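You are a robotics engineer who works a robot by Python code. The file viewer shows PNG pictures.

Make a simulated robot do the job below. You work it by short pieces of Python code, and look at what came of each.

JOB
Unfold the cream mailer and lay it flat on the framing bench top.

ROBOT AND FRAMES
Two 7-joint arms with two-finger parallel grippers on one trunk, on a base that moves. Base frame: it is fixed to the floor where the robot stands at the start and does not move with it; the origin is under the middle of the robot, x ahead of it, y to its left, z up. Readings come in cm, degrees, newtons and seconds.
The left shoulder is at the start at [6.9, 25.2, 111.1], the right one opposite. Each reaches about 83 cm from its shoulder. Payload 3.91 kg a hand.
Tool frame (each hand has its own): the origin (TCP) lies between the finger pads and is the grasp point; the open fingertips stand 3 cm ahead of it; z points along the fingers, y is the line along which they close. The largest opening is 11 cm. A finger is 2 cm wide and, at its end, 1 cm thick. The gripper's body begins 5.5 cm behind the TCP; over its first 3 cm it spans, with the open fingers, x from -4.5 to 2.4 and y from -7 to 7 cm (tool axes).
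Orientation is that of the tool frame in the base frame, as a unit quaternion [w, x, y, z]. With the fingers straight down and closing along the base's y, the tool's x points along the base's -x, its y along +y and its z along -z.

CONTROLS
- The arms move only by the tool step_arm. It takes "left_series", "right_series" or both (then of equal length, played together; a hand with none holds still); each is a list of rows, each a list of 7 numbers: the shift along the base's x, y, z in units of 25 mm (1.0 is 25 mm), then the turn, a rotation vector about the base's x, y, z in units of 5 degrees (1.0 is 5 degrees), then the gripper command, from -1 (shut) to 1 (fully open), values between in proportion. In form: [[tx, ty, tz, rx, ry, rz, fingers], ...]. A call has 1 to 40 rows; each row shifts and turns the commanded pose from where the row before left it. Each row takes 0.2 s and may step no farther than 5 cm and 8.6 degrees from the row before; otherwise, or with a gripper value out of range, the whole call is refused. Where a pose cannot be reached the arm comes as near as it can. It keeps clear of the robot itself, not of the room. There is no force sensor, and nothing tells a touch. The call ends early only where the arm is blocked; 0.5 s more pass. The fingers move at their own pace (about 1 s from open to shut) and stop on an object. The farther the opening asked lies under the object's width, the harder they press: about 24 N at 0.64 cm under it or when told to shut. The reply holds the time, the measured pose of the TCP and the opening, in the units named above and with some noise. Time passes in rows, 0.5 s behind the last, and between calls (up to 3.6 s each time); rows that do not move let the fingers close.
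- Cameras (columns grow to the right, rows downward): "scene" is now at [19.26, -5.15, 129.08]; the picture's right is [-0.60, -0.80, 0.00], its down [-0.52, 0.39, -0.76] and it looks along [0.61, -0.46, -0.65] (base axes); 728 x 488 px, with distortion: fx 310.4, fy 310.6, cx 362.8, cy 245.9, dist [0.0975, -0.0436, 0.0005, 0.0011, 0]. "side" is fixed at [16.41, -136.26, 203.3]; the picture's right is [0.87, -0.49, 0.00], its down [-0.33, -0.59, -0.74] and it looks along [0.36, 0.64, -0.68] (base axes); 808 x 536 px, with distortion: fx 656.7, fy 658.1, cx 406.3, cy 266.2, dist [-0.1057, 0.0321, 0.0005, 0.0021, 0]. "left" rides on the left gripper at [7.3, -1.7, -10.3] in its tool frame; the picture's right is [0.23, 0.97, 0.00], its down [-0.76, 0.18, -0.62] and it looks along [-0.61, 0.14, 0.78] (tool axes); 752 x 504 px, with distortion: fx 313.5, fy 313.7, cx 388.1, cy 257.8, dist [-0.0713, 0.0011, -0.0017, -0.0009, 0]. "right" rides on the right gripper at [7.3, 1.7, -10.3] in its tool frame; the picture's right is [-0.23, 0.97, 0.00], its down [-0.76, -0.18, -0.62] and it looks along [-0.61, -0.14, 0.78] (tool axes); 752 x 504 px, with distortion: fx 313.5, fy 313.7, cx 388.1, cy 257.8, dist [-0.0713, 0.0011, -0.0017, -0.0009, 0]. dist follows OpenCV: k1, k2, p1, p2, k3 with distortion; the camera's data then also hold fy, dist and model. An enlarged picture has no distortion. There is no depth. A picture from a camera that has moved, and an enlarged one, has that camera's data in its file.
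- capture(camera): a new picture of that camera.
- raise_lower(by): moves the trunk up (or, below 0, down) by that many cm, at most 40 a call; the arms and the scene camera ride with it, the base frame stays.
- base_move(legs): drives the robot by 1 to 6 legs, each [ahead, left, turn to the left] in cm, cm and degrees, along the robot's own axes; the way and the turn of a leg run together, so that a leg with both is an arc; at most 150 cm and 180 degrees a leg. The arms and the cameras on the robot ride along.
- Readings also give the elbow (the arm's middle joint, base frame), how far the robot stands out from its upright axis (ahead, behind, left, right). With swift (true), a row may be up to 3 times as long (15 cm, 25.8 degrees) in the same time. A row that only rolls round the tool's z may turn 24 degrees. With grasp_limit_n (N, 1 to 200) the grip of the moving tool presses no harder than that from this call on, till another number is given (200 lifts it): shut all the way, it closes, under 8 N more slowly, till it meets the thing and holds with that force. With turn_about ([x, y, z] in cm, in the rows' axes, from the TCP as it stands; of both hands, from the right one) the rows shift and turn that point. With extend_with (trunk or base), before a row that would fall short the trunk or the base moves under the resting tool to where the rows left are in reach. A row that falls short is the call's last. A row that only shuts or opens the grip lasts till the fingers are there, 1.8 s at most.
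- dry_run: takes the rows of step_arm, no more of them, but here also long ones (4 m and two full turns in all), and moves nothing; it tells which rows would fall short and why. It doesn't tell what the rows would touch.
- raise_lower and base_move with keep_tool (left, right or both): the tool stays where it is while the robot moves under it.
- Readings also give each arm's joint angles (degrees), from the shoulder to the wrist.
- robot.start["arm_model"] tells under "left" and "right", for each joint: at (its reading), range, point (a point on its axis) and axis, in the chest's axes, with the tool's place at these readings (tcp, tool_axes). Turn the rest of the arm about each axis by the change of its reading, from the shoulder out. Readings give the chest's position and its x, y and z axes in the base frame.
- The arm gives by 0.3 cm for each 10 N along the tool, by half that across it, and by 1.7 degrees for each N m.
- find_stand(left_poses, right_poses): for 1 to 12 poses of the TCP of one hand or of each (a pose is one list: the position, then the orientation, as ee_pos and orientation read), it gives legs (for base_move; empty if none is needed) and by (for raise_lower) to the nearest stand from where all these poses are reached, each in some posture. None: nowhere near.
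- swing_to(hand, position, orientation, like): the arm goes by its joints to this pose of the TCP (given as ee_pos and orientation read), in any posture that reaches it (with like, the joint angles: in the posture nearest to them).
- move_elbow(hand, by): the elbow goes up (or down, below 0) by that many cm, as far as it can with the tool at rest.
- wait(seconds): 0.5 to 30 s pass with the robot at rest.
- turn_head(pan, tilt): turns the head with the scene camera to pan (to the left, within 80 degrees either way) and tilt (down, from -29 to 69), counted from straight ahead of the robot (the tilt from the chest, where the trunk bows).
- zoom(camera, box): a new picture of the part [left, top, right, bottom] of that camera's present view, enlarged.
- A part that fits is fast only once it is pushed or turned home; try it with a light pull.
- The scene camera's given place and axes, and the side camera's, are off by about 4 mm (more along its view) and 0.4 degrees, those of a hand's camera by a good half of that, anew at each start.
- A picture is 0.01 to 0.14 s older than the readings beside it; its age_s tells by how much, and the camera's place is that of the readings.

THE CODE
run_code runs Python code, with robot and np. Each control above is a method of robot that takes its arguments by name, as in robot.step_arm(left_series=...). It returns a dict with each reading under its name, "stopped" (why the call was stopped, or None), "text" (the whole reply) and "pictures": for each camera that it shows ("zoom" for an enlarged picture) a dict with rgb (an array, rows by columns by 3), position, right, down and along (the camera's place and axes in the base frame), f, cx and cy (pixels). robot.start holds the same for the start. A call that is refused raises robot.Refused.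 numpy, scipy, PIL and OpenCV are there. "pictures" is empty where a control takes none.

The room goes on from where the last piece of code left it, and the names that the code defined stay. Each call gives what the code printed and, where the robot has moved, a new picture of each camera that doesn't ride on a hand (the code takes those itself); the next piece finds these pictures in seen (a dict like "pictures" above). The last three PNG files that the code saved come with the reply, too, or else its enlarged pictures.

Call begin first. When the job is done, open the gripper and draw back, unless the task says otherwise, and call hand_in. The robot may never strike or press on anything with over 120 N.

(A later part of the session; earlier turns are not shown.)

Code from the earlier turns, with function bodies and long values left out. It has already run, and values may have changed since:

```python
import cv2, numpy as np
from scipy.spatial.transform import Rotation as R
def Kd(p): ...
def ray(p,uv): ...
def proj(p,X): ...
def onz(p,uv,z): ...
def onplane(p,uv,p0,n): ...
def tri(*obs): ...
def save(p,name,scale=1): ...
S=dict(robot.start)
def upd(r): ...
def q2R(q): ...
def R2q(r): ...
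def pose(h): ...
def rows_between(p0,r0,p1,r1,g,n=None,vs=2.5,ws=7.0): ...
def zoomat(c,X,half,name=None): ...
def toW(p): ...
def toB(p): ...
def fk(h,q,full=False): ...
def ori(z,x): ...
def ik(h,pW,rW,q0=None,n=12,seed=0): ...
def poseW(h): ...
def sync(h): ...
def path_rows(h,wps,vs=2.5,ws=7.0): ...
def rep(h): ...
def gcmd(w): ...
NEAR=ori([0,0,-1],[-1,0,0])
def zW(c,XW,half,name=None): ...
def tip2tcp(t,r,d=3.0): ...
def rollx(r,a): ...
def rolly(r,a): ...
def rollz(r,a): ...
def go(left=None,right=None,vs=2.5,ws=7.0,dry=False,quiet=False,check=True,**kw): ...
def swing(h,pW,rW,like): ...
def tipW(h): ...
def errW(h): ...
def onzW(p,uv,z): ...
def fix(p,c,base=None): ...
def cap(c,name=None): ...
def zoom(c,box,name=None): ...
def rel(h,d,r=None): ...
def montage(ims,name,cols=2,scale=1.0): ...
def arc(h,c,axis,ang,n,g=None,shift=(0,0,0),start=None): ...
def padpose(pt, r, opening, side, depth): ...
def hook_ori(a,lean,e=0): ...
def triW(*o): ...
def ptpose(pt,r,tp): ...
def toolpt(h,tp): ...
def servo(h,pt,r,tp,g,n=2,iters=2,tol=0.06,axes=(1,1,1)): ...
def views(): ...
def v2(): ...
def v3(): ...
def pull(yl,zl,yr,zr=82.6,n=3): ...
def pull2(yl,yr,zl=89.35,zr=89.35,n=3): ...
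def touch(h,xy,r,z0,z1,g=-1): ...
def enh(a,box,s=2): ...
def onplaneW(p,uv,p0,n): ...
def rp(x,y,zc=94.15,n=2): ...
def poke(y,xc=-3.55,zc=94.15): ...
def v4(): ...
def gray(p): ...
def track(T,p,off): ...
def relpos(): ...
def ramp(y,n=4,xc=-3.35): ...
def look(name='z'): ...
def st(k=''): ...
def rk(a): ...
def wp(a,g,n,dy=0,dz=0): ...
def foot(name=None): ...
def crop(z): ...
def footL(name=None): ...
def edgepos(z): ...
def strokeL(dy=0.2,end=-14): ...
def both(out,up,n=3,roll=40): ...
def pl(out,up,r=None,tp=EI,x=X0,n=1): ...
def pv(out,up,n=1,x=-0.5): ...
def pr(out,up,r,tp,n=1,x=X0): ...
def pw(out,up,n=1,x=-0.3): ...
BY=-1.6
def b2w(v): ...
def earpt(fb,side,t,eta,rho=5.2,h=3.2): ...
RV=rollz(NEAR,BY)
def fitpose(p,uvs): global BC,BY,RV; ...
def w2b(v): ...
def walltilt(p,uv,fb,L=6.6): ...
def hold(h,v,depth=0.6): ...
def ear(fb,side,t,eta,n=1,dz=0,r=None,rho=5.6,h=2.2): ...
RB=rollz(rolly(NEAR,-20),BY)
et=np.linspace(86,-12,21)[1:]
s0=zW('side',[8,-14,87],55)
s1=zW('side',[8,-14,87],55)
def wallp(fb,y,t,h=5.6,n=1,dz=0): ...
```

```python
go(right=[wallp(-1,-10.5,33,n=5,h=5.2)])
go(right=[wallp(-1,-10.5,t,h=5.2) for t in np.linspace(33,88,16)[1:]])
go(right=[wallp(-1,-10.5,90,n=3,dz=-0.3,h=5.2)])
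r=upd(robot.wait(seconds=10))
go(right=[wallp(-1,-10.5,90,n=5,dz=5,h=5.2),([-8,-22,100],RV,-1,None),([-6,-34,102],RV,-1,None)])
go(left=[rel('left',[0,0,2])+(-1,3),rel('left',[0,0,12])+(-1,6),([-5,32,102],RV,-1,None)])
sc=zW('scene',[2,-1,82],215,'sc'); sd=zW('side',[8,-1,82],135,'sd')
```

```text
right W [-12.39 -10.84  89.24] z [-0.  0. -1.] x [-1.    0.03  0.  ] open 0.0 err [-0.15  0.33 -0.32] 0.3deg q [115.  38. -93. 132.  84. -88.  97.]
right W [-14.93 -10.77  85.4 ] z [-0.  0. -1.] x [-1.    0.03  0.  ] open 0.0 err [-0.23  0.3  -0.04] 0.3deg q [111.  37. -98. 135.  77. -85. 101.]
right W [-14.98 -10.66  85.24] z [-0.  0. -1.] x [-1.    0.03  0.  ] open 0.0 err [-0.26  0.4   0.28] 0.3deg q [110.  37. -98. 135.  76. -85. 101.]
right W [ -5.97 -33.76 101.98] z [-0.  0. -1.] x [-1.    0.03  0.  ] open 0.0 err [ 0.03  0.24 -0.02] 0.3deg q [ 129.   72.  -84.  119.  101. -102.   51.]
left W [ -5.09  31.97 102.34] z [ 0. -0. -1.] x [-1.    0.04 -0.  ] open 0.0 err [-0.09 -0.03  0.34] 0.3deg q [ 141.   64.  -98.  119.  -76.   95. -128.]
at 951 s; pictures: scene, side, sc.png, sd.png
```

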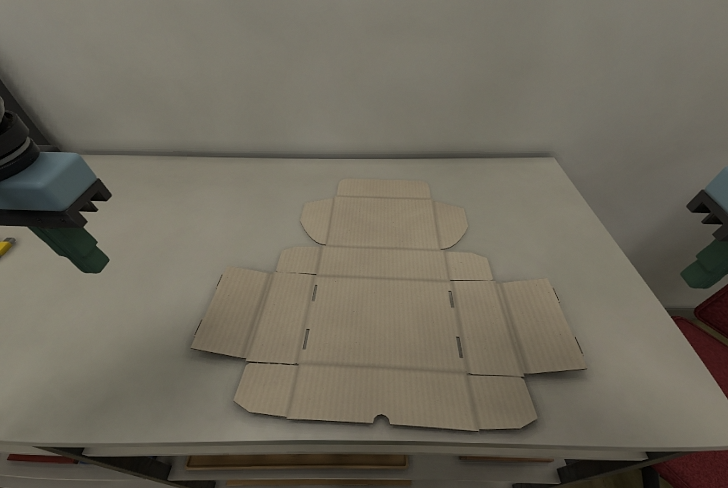

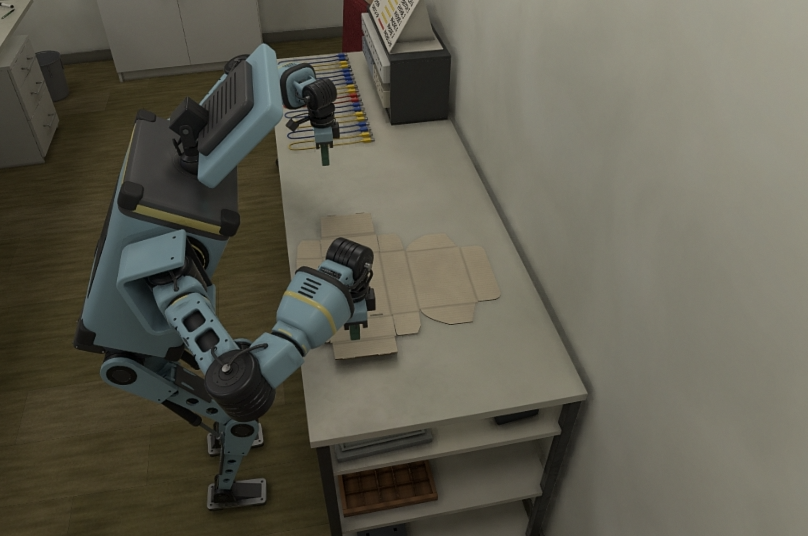

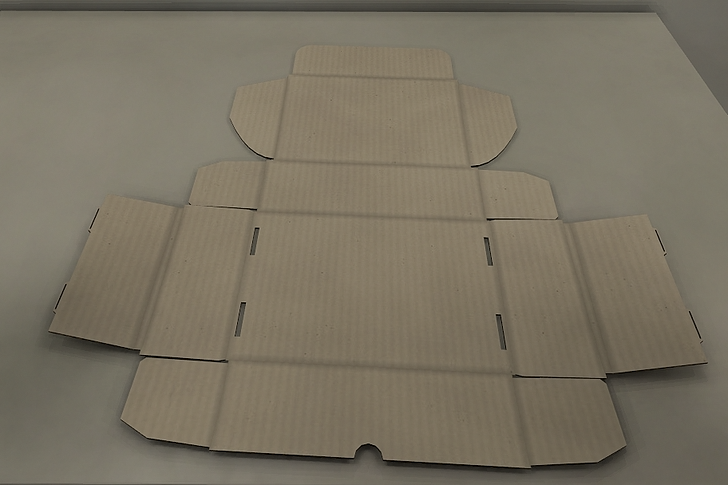

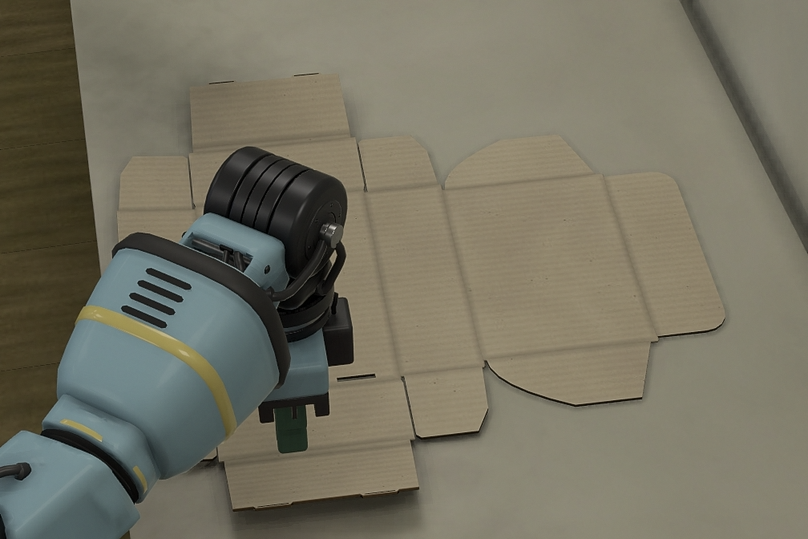

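```python
fitpose(sc,[(254,241),(488,251),(240,319),(502,331)])
sl=zW('scene',b2w([-7.6,20,1]),62,'sl'); sr=zW('scene',b2w([-7.6,-20,1]),62,'sr')
```

```text
centre [-2.12 -1.08 82.13] yaw -2.4893702653797134 [array([ 4.22, 11.84,  0.07]), array([  4.2 , -11.78,   0.07]), array([-4.22, 11.82,  0.07]), array([ -4.2 , -11.88,   0.07])]
at 951 s; pictures: sl.png, sr.png
```

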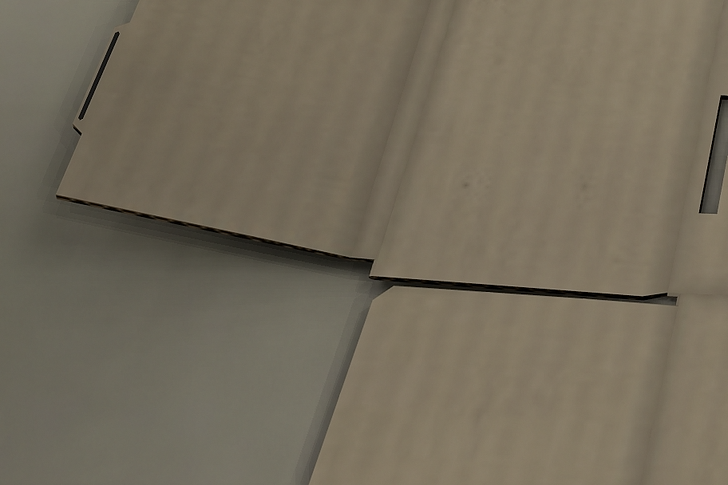

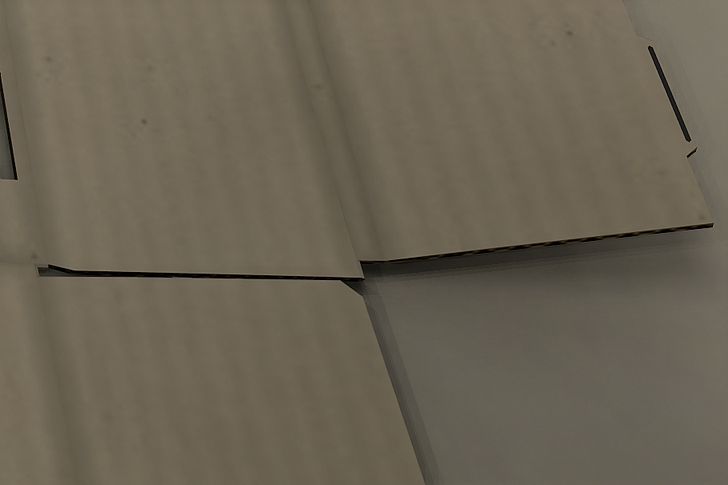

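```python
def prof(p,uvs,xb=-7.55):
    n=R.from_euler('z',BY,degrees=True).apply([1,0,0])
    return np.array([w2b(onplaneW(p,uv,b2w([xb,0,0]),n))[1:] for uv in uvs])
print(prof(sl,[(57,195),(348,255),(373,259)]),prof(sl,[(370,275),(645,295)],-8.0),w2b(onzW(sl,(667,293),82.26)))
print(prof(sr,[(712,223),(388,260),(361,260)]),prof(sr,[(362,276),(72,270)],-8.0),w2b(onzW(sr,(48,264),82.26)))
L1,L2,L3,OY=7.45,0.8,7.2,12.45
def chain(o,d):
    a=np.radians([o,o+d/2,o+d]); return np.array([L1,L2,L3])@np.stack([np.cos(a),np.sin(a)],1), o+d
def fork(side,o,d,op,n=1,hand_ang=None,back=0.0,pad=0):
    # hand_ang: elevation of the direction from fingertips to wrist
    e,ia=chain(o,d); a=ia if hand_ang is None else hand_ang
    u=np.array([np.cos(np.radians(a)),np.sin(np.radians(a))]); nrm=np.array([-u[1],u[0]])
    t=e+u*back+nrm*pad
    r=rollz(rollx(NEAR,-side*(90-a)),BY)
    return (b2w([0,side*(OY+t[0]),t[1]]),r,gcmd(op),n)
print(chain(3,15))
def raise_path(side):
    w=[]
    for k in np.linspace(0,1,17)[1:]:
        o=3+67*k; d=15+5*k; a=max(48,o+d+3); 
        op=4.0 if k<0.45 else (4.0-(k-0.45)/0.55*2.5)
        w.append(fork(side,o,d,op,1,a,1.3*(1-k),op/2-0.13))
    return w
def bend_path(side,dend=-20,oend=43,extra=3):
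    return [fork(side,70+(oend-70)*k,20+(dend-20)*k,0.5,1,70+(oend-70)*k+20+(dend-20)*k-extra*k) for k in np.linspace(0,1,15)[1:]]
s0=fork(1,3,15,4.0,None,48,1.3,1.87); print(s0[0])
go(left=[(s0[0]+[0,2.5,4],)+s0[1:],(s0[0],)+s0[1:3]+(3,)]+raise_path(1)+bend_path(1),dry=True)
```

```text
[[26.97  3.21]
 [20.62  0.39]
 [20.03  0.21]] [[19.94  0.31]
 [13.04 -0.11]] [-8.02 12.44  0.13]
[[-26.96   3.29]
 [-20.74   0.16]
 [-20.12   0.08]] [[-19.96   0.22]
 [-13.09  -0.31]] [ -8.05 -12.39   0.13]
(array([15.07,  2.76]), 18)
[-0.95 25.9  87.11]
40 rows every row is in reach
at 951 s; pictures: scene, side
```

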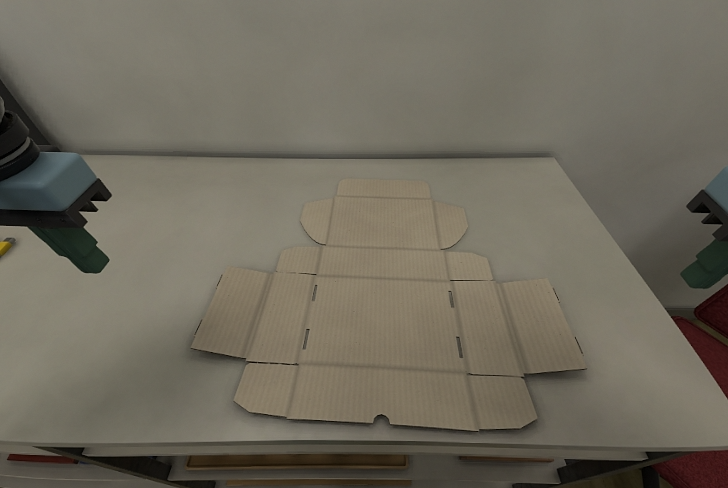

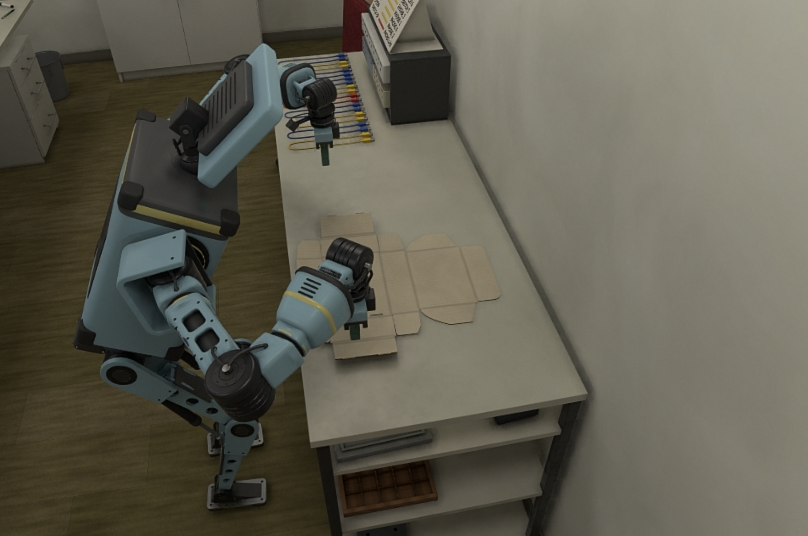

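```python
s0=fork(1,3,14,4.0,None,48,1.3,1.87)
go(right=hold('right',(0,-4),0.7),left=[(s0[0]+[0,3.2,5],)+s0[1:],(s0[0]+[0,3.2,0],)+s0[1:3]+(5,),(s0[0],)+s0[1:3]+(4,)])
a=zW('scene',b2w([-4,24,3]),75)
go(left=raise_path(1))
go(left=[fork(1,70,20,0.5,4)])
b=zW('scene',b2w([-4,15,9]),125); montage([a,b],'s',2)
```

```text
left W [-1.12 25.93 87.32] z [-0.02 -0.67 -0.74] x [-1.    0.04 -0.  ] open 4.0 err [-0.17 -0.01  0.34] 0.5deg q [ 115.   66. -102.  106.  -55.   54. -160.]
right W [-2.38 -4.76 85.31] z [ 0. -0. -1.] x [-1.    0.05 -0.  ] open 0.0 err [-0.08  0.31  0.75] 0.1deg q [114.  24. -96. 106.  84. -83.  85.]
left W [-1.6  13.37 97.43] z [ 0.01  0.05 -1.  ] x [-1.    0.05 -0.01] open 1.5 err [-0.11 -0.06  0.34] 0.5deg q [ 142.   30. -108.  109.  -74.   80. -108.]
left W [-1.47 13.99 97.34] z [ 0.01 -0.01 -1.  ] x [-1.    0.04 -0.01] open 0.47 err [-0.01 -0.06  0.22] 0.5deg q [ 141.   32. -108.  110.  -74.   79. -110.]
at 961 s; pictures: scene, side, s.png
```

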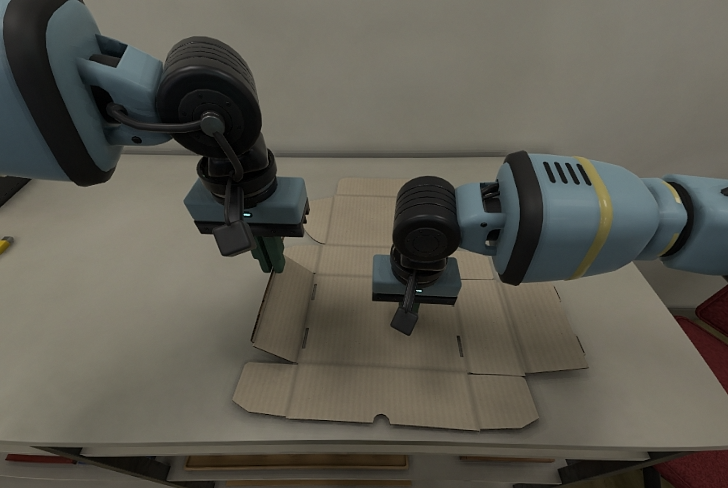

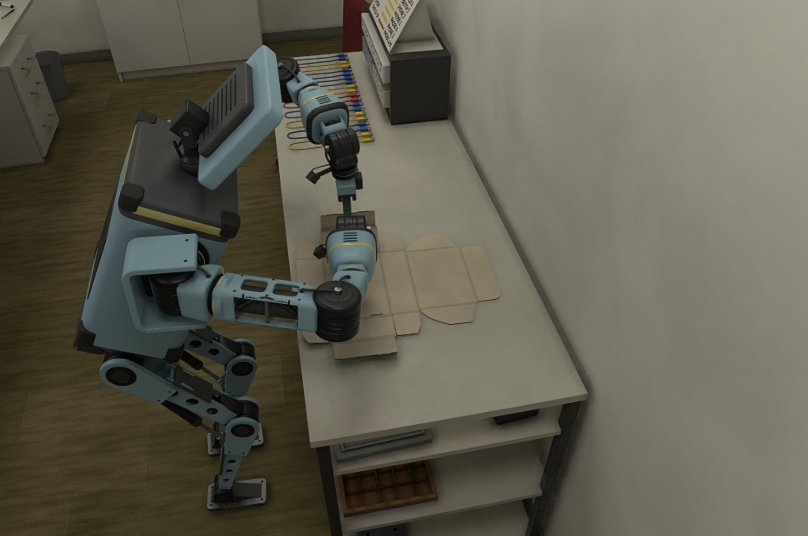

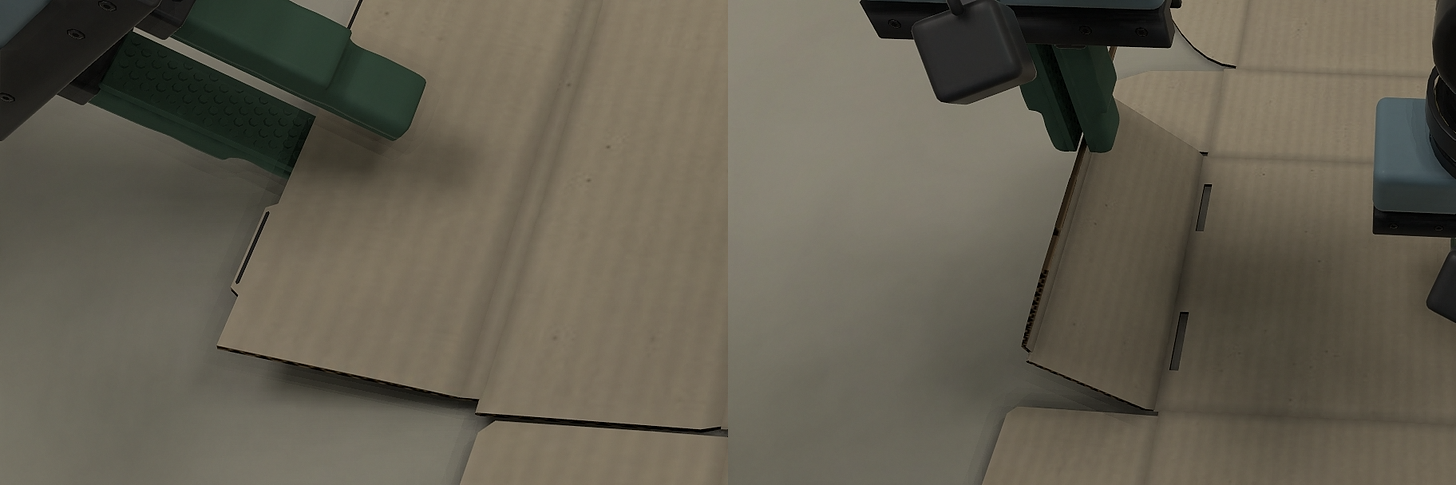

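```python
l=cap('left','l'); sd=zW('side',b2w([0,14,13]),35,'sd'); b=zW('scene',b2w([-4,15,10]),80,'b')
print(tipW('left'),proj(b,toB(tipW('left'))))
```

```text
[-1.45 13.97 94.34] [[375.92  90.69]]
at 961 s; pictures: l.png, sd.png, b.png
```

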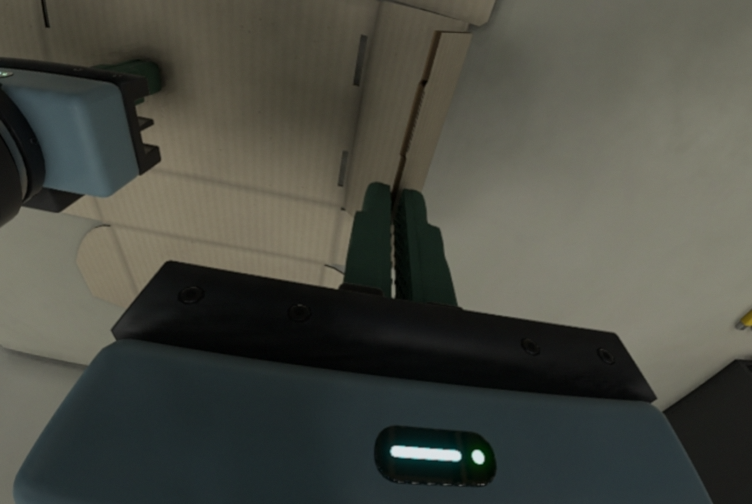

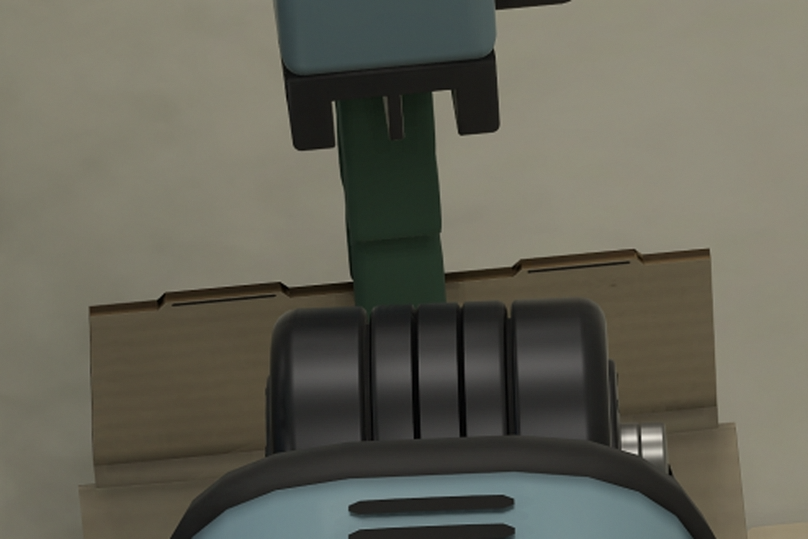

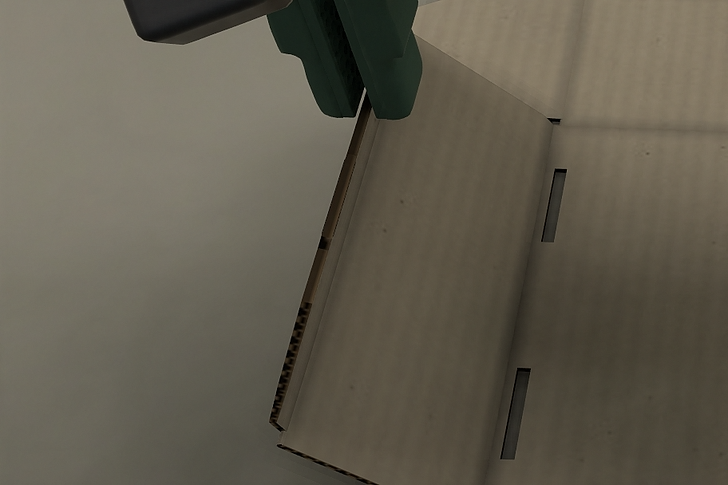

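```python
pf=prof(b,[(306,304),(272,423),(282,430)],-7.45); po=prof(b,[(278,446)],-7.95); print(pf,po)
print(w2b(triW((b,(306,304)),(l,(437,32)))[0]),w2b(triW((b,(272,423)),(l,(472,34)))[0]))
print(w2b(tipW('left')))
```

```text
[[15.01 12.74]
 [17.83  5.49]
 [17.65  5.04]] [[17.63  5.03]]
[-7.15 15.11 12.26] [-7.46 17.78  5.53]
[ 0.02 15.07 12.21]
at 961 s; pictures: none, as the robot has not moved
```

```python
def vf(side,y,tipup,op,n): return (tip2tcp(b2w([0,side*y,tipup]),RV),RV,gcmd(op),n)
go(left=[vf(1,15.1,12.3,3.0,3),vf(1,17.2,12.3,5.6,5),vf(1,17.2,9.6,5.6,4)])
go(left=[vf(1,17.4,9.7,o,2) for o in (4.6,3.6,2.6,1.8,1.1,0.5)])
b=zW('scene',b2w([-4,17,8]),90,'b'); l=cap('left','l')
```

```text
left W [-1.4  16.02 94.98] z [ 0.   -0.01 -1.  ] x [-1.    0.04 -0.  ] open 5.57 err [-0.02 -0.09  0.25] 0.4deg q [ 139.   35. -110.  111.  -77.   77. -111.]
left W [-1.49 16.23 95.14] z [ 0. -0. -1.] x [-1.    0.04 -0.  ] open 0.56 err [-0.12 -0.07  0.31] 0.4deg q [ 139.   36. -110.  112.  -77.   77. -111.]
at 967 s; pictures: scene, side, b.png, l.png
```

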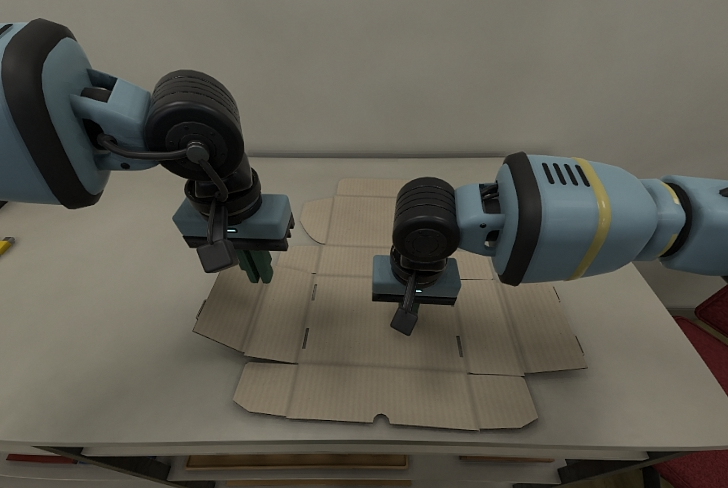

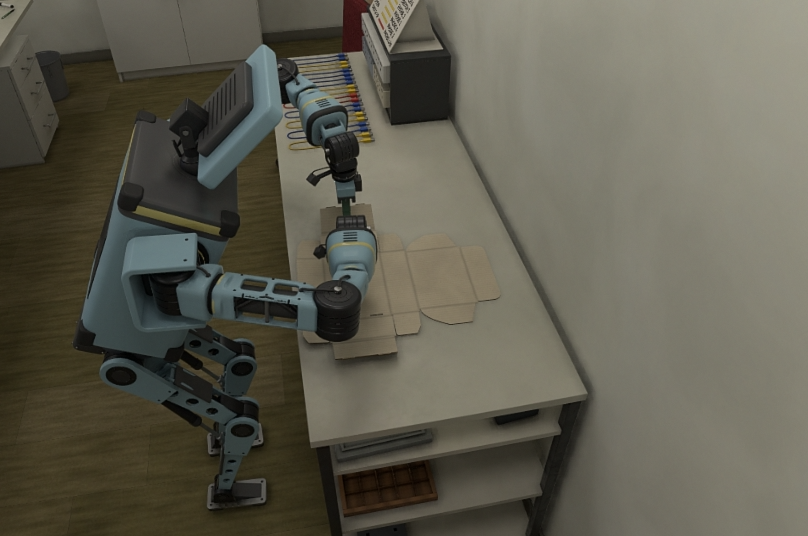

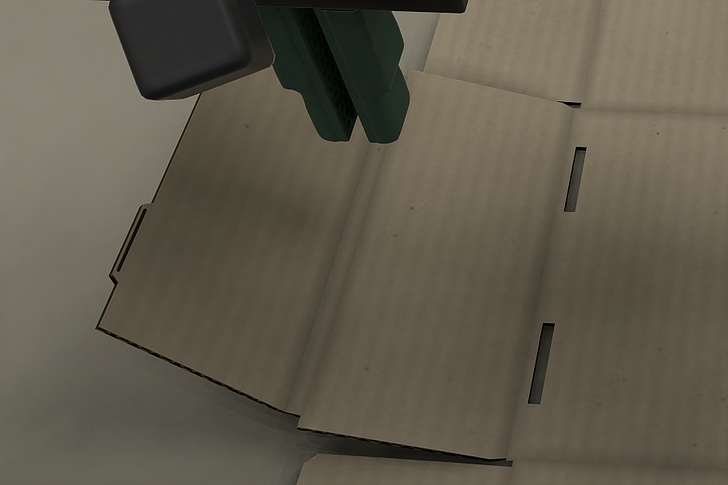

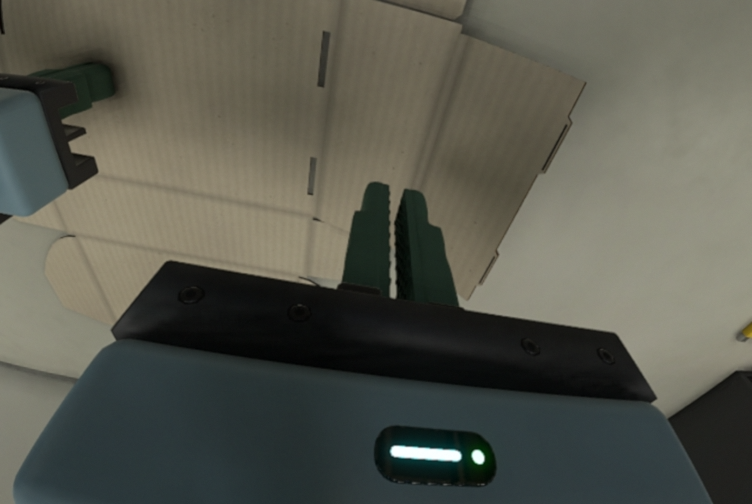

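```python
E=w2b(triW((b,(97,326)),(l,(585,83)))[0]); Pp=w2b(triW((b,(298,428)),(l,(461,24)))[0]); print(E,Pp,prof(b,[(97,326),(283,410),(301,414)],-7.45))
o=np.degrees(np.arctan2(Pp[2],Pp[1]-OY)); ia=np.degrees(np.arctan2(E[2]-Pp[2],E[1]-Pp[1])); print(o,ia,chain(o,(ia-o)*1.05))
```

```text
[-7.18 25.    7.56] [-8.01 19.57  2.04] [[24.68  8.13]
 [20.29  2.17]
 [19.71  1.9 ]]
15.998455258534817 45.50190673896125 (array([12.76,  7.73]), np.float64(46.977079312982575))
at 967 s; pictures: none, as the robot has not moved
```

```python
f=fork(1,16,30,3.0,None,None,6.0)
go(left=[rel('left',[0,0,4])+(gcmd(3),3),(f[0]+[0,0,3],)+f[1:],(f[0],)+f[1:3]+(3,),fork(1,16,30,3.0,6,None,-0.2)])
go(left=[fork(1,16,30,op,2,None,-0.2) for op in (2.0,1.2,0.5)])
a=zW('scene',b2w([-4,22,7]),100)
def lerp_fork(side,A,B,n,x0=0,x1=4):
    w=[]
    for k in np.linspace(0,1,n+1)[1:]:
        o=A[0]+(B[0]-A[0])*k; d=A[1]+(B[1]-A[1])*k
        w.append(fork(side,o,d,0.5,1,o+d-(x0+(x1-x0)*min(1,2*k)),-0.2))
    return w
go(left=lerp_fork(1,(16,30),(54,-14),16))
b=zW('scene',b2w([-4,20,8]),100); montage([a,b],'s',2)
```

```text
left W [-1.29 24.   89.99] z [-0.03 -0.7  -0.71] x [-1.    0.04 -0.  ] open 2.99 err [-0.26 -0.06  0.36] 0.5deg q [ 119.   65. -103.  108.  -53.   53. -158.]
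left W [-1.29 24.05 89.93] z [-0.03 -0.7  -0.71] x [-1.    0.04 -0.  ] open 0.53 err [-0.26 -0.01  0.3 ] 0.4deg q [ 119.   65. -103.  108.  -53.   53. -158.]
left W [-1.14 21.82 93.52] z [-0.03 -0.81 -0.59] x [-1.    0.04  0.  ] open 0.62 err [-0.    0.19  0.27] 0.3deg q [ 116.   65.  -98.  108.  -43.   52. -162.]
at 976 s; pictures: scene, side, s.png
```

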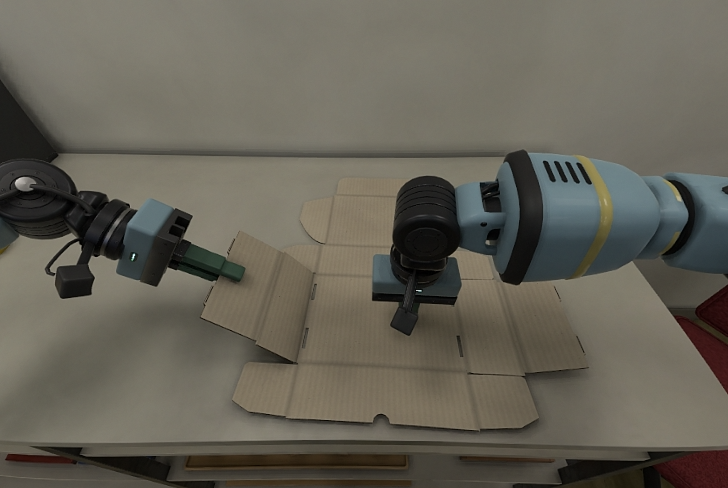

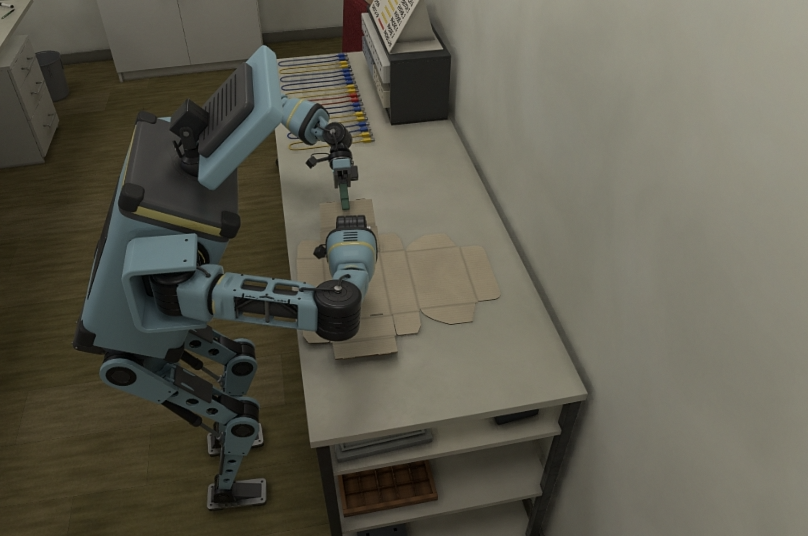

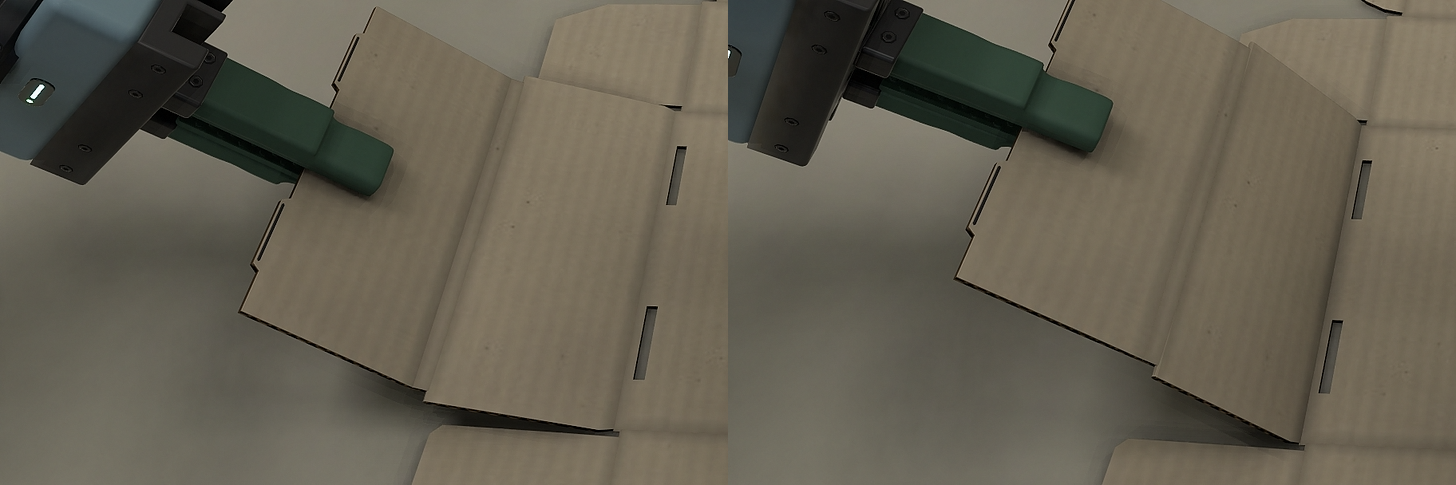

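```python
def angles(p,e,q,pp,side):
    Eq=prof(p,[e,q],-7.35); P_=prof(p,[pp],-8.0)[0]
    o=np.degrees(np.arctan2(P_[1],side*P_[0]-OY)); ia=np.degrees(np.arctan2(Eq[0,1]-Eq[1,1],side*(Eq[0,0]-Eq[1,0])))
    print('edge',Eq[0],'Q',Eq[1],'P',P_,'outer %.1f inner %.1f delta %.1f'%(o,ia,ia-o))
angles(a,(239,311),(410,385),(424,401),1)
angles(b,(227,277),(410,358),(425,377),1)
```

```text
edge [24.95  7.74] Q [20.41  1.96] P [19.62  2.05] outer 15.9 inner 51.8 delta 35.9
edge [22.44 11.41] Q [17.68  5.85] P [16.97  5.73] outer 51.7 inner 49.5 delta -2.3
at 976 s; pictures: none, as the robot has not moved
```

```python
go(left=lerp_fork(1,(54,-14),(47,-20),8,4,8))
b=zW('scene',b2w([-4,20,8]),100,'b')
r=upd(robot.wait(seconds=10))
```

```text
left W [-1.19 23.4  91.5 ] z [-0.04 -0.94 -0.33] x [-1.    0.04 -0.  ] open 0.69 err [-0.13  0.11  0.24] 0.3deg q [  74.   63.  -56.  101.  -40.   61. -172.]
at 988 s; pictures: scene, side, b.png
```

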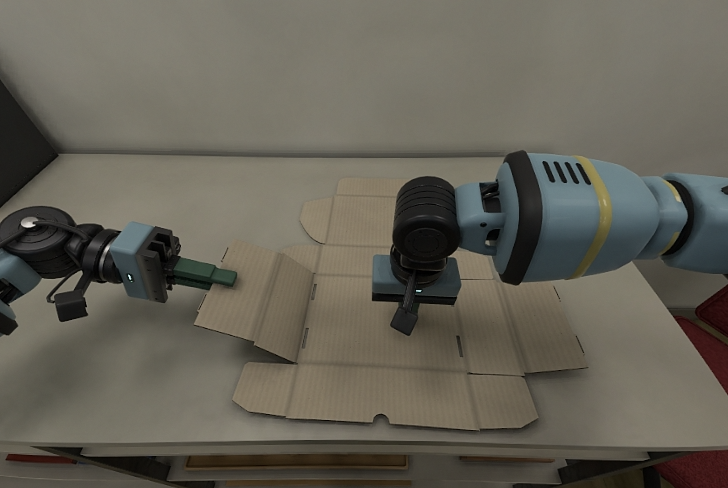

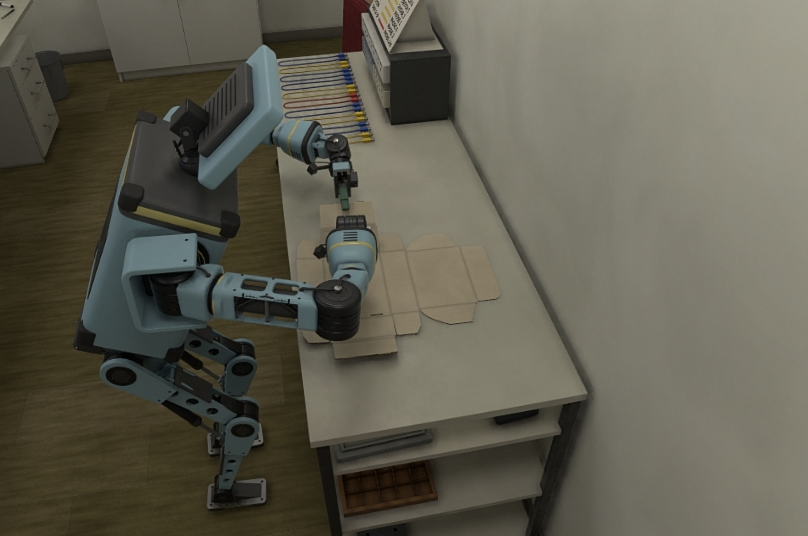

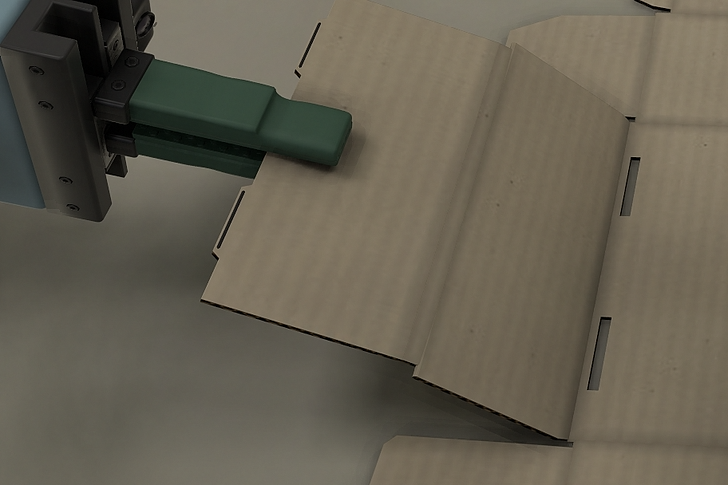

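```python
angles(b,(201,300),(398,357),(414,376),1); print('elbow',toW(S['left_elbow']))
go(left=lerp_fork(1,(47,-20),(33,0),8,8,0))
go(left=[fork(1,33,0,2.5,4,None,-0.2),fork(1,33,0,2.5,6,None,5.0)])
f=fork(1,33,0,2.5,4,None,5.0)
go(left=[(f[0]+[0,0,5],)+f[1:]])
b=zW('scene',b2w([-4,20,5]),100,'b'); print('elbow',toW(S['left_elbow']))
```

```text
edge [24.01  9.48] Q [18.08  5.66] P [17.32  5.54] outer 48.6 inner 32.8 delta -15.8
elbow [-27.55  55.4  100.25]
left W [-1.09 24.05 90.68] z [-0.03 -0.84 -0.54] x [-1.    0.04 -0.  ] open 0.44 err [-0.07 -0.09  0.24] 0.3deg q [  81.   64.  -60.  105.  -53.   62. -161.]
left W [-1.08 28.57 93.33] z [-0.03 -0.84 -0.54] x [-1.    0.04 -0.  ] open 2.54 err [-0.24  0.07  0.06] 0.4deg q [  82.   69.  -56.  102.  -49.   69. -164.]
left W [-0.96 28.52 98.56] z [-0.03 -0.84 -0.54] x [-1.    0.04 -0.  ] open 2.54 err [-0.12  0.03  0.29] 0.3deg q [  86.   69.  -54.  103.  -48.   72. -158.]
elbow [-28.31  57.05 104.9 ]
at 994 s; pictures: scene, side, b.png
```

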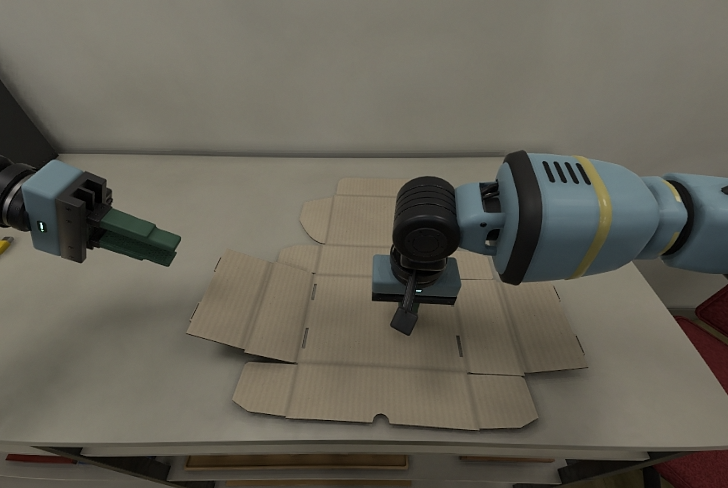

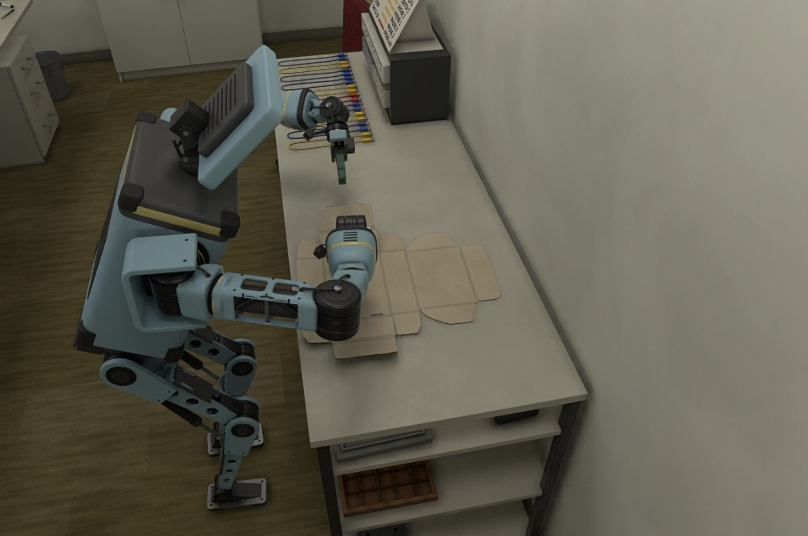

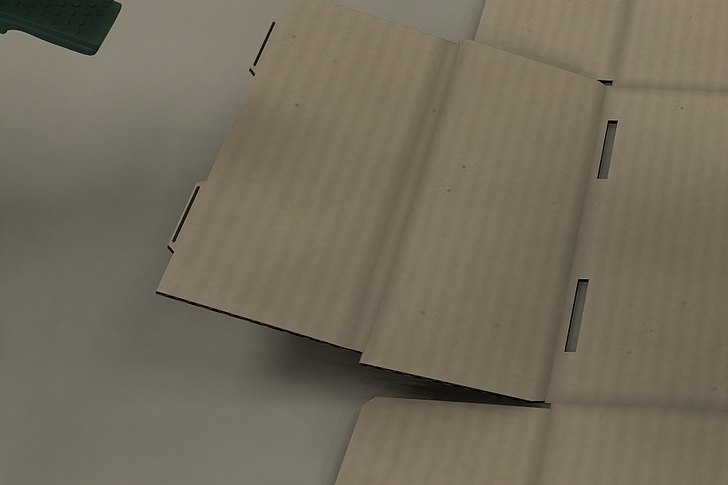

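```python
angles(b,(156,291),(342,346),(360,362),1)
def pf_(side,y,up,n=1,x=0.0): return (tip2tcp(b2w([x,side*y,up]),RV),RV,-1,n)
go(left=[pf_(1,19.8,12,None),pf_(1,19.6,4.5,4),pf_(1,20.2,0.6,6),pf_(1,20.3,-0.7,3)])
r=upd(robot.wait(seconds=20))
a=zW('scene',b2w([-7.6,20,1]),62)
go(left=[pf_(1,20.3,4,4),pf_(1,24,13,5)])
b=zW('scene',b2w([-7.6,20,1]),62); montage([a,b],'s',2); l=cap('left','l')
```

```text
edge [25.91  7.11] Q [20.17  3.04] P [19.23  3.15] outer 24.9 inner 35.3 delta 10.4
left W [-1.39 19.15 85.3 ] z [ 0.01 -0.01 -1.  ] x [-1.    0.04 -0.01] open 0.0 err [-0.15 -0.05  0.87] 0.7deg q [ 102.   42.  -82.  112. -103.   91. -114.]
left W [-1.28 22.81 98.39] z [ 0.01 -0.01 -1.  ] x [-1.    0.04 -0.01] open 0.0 err [-0.19 -0.09  0.26] 0.6deg q [ 114.   47.  -74.  113.  -88.  103. -116.]
at 1021 s; pictures: scene, side, s.png, l.png
```

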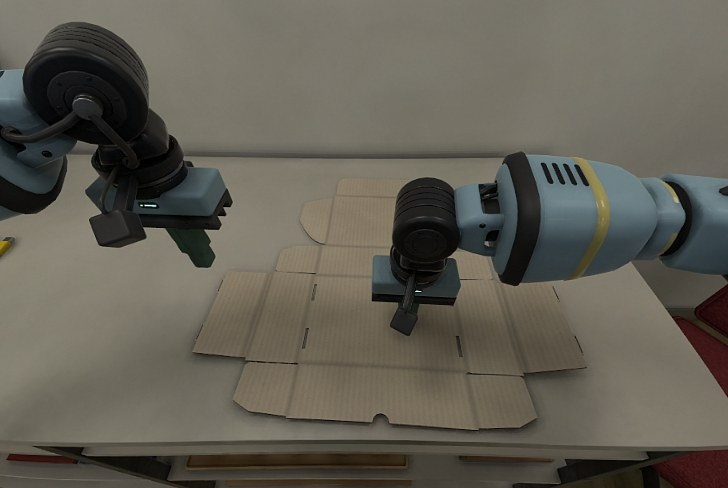

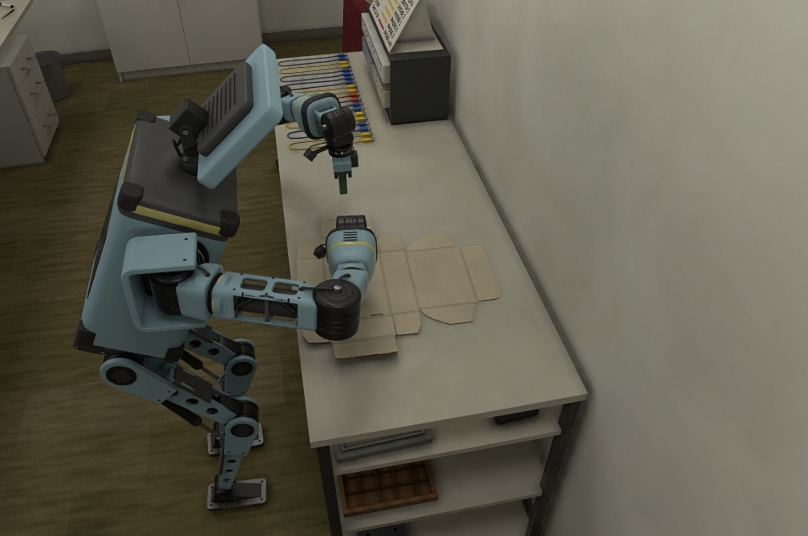

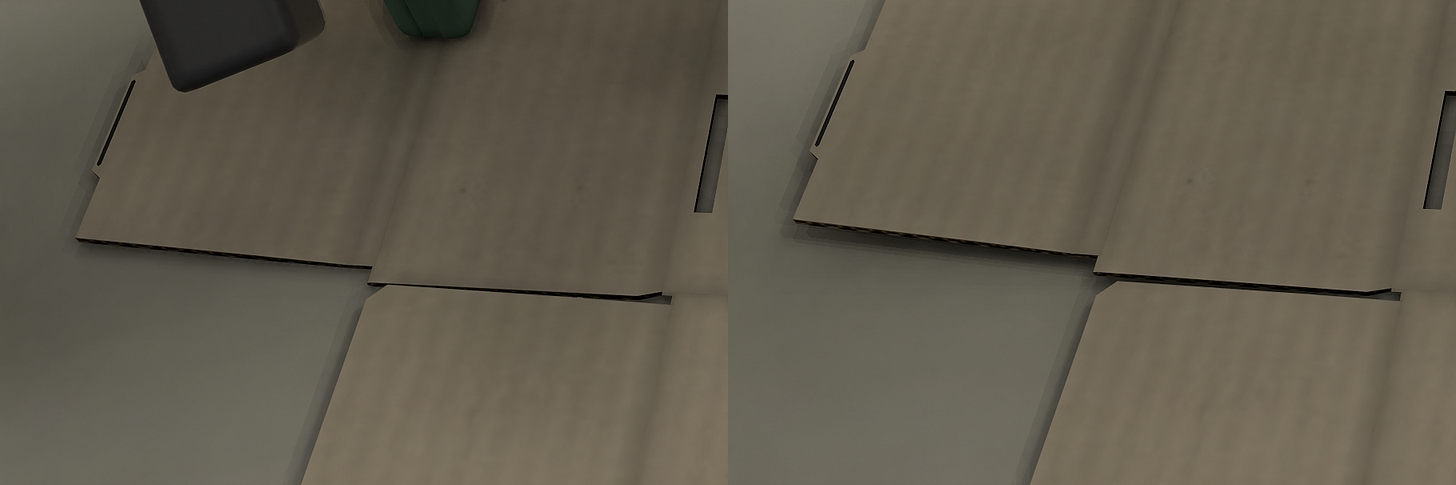

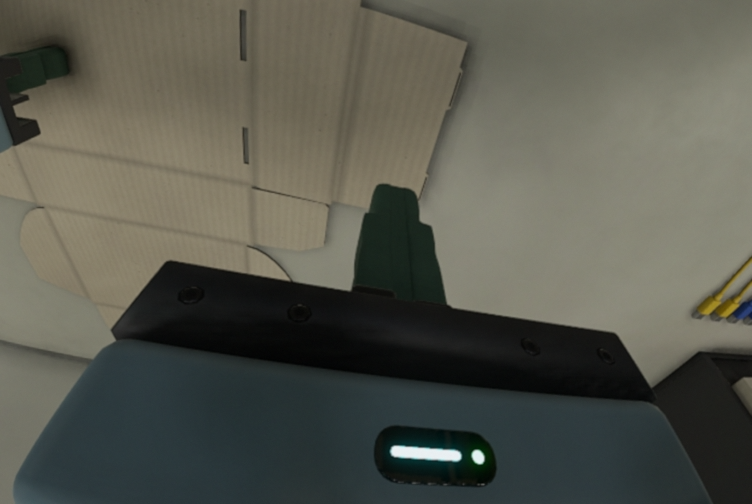

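```python
print(w2b(triW((b,(66,219)),(l,(467,42)))[0])); angles(b,(66,219),(342,252),(366,271),1); angles(a,(76,238),(347,265),(369,282),1)
s0=fork(-1,3,14,4.0,None,45,1.3,1.87)
go(right=[rel('right',[0,0,2])+(-1,3),rel('right',[0,0,12])+(-1,6),(s0[0]+[0,-3.2,9],)+s0[1:]])
go(left=hold('left',(0,4),0.7),right=[(s0[0]+[0,-3.2,0],)+s0[1:3]+(8,),(s0[0],)+s0[1:3]+(4,)])
a=zW('scene',b2w([-4,-24,3]),80,'a')
```

```text
[-7.23 27.74  0.86]
edge [27.6   1.12] Q [20.92 -0.13] P [19.97  0.37] outer 2.8 inner 10.6 delta 7.7
edge [27.67  0.16] Q [20.92 -0.73] P [19.98 -0.11] outer -0.8 inner 7.5 delta 8.4
right W [ -3.43 -31.04  95.75] z [ 0.03  0.71 -0.71] x [-1.    0.04  0.  ] open 3.99 err [-0.12  0.38 -0.26] 0.2deg q [ 99.  81. -72. 109. 128. -69.  22.]
left W [-2.11  2.78 85.38] z [ 0.   -0.01 -1.  ] x [-1.    0.04 -0.  ] open 0.0 err [-0.16 -0.13  0.82] 0.4deg q [ 107.   16.  -89.   99. -101.   89. -100.]
right W [ -3.49 -27.95  86.9 ] z [ 0.03  0.71 -0.71] x [-1.    0.04 -0.  ] open 3.99 err [-0.18  0.26 -0.11] 0.2deg q [ 90.  76. -76. 108. 122. -57.  18.]
at 1031 s; pictures: scene, side, a.png
```

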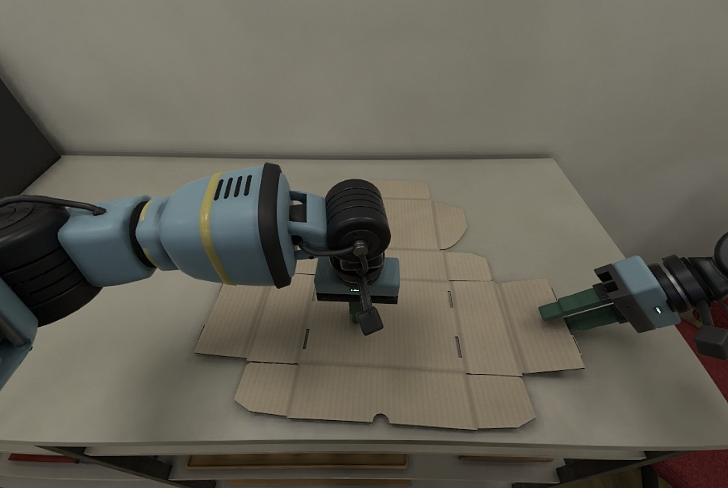

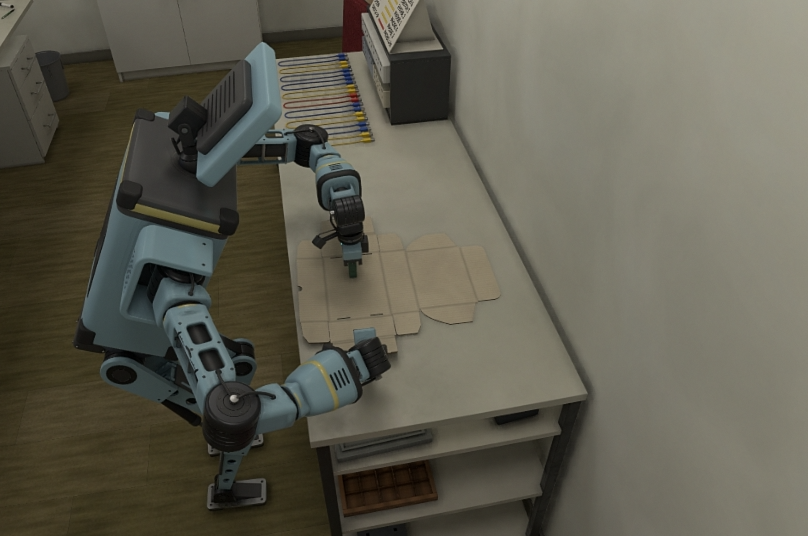

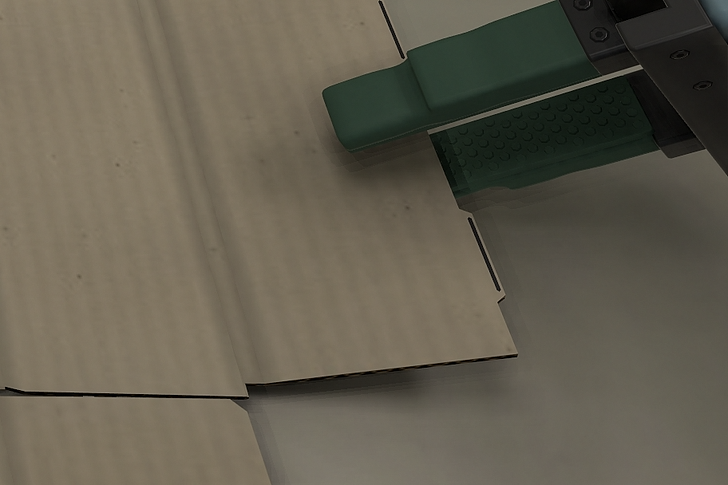

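```python
w=[]
for k in np.linspace(0,1,9)[1:]:
    o=3+12*k; d=15+15*k; op=4.0-1.5*k
    w.append(fork(-1,o,d,op,1,45,1.3-1.4*k,op/2-0.13))
go(right=w)
go(right=[fork(-1,15,30,op,2,45,-0.2,op/2-0.2) for op in (1.8,1.1)]+[fork(-1,15,30,0.5,2,45,-0.2)])
a=zW('scene',b2w([-4,-22,7]),100,'a')
go(right=lerp_fork(-1,(15,30),(54,-14),16)+lerp_fork(-1,(54,-14),(47,-20),8,4,8),dry=True)
```

```text
right W [ -3.29 -25.4   90.37] z [ 0.03  0.71 -0.7 ] x [-1.    0.04 -0.  ] open 2.5 err [-0.09  0.23  0.1 ] 0.4deg q [ 92.  75. -74. 112. 120. -58.  26.]
right W [ -3.38 -26.13  89.45] z [ 0.03  0.71 -0.7 ] x [-1.    0.04  0.  ] open 0.4 err [-0.15  0.21  0.04] 0.3deg q [ 91.  75. -74. 111. 121. -58.  24.]
24 rows every row is in reach
at 1034 s; pictures: scene, side, a.png
```

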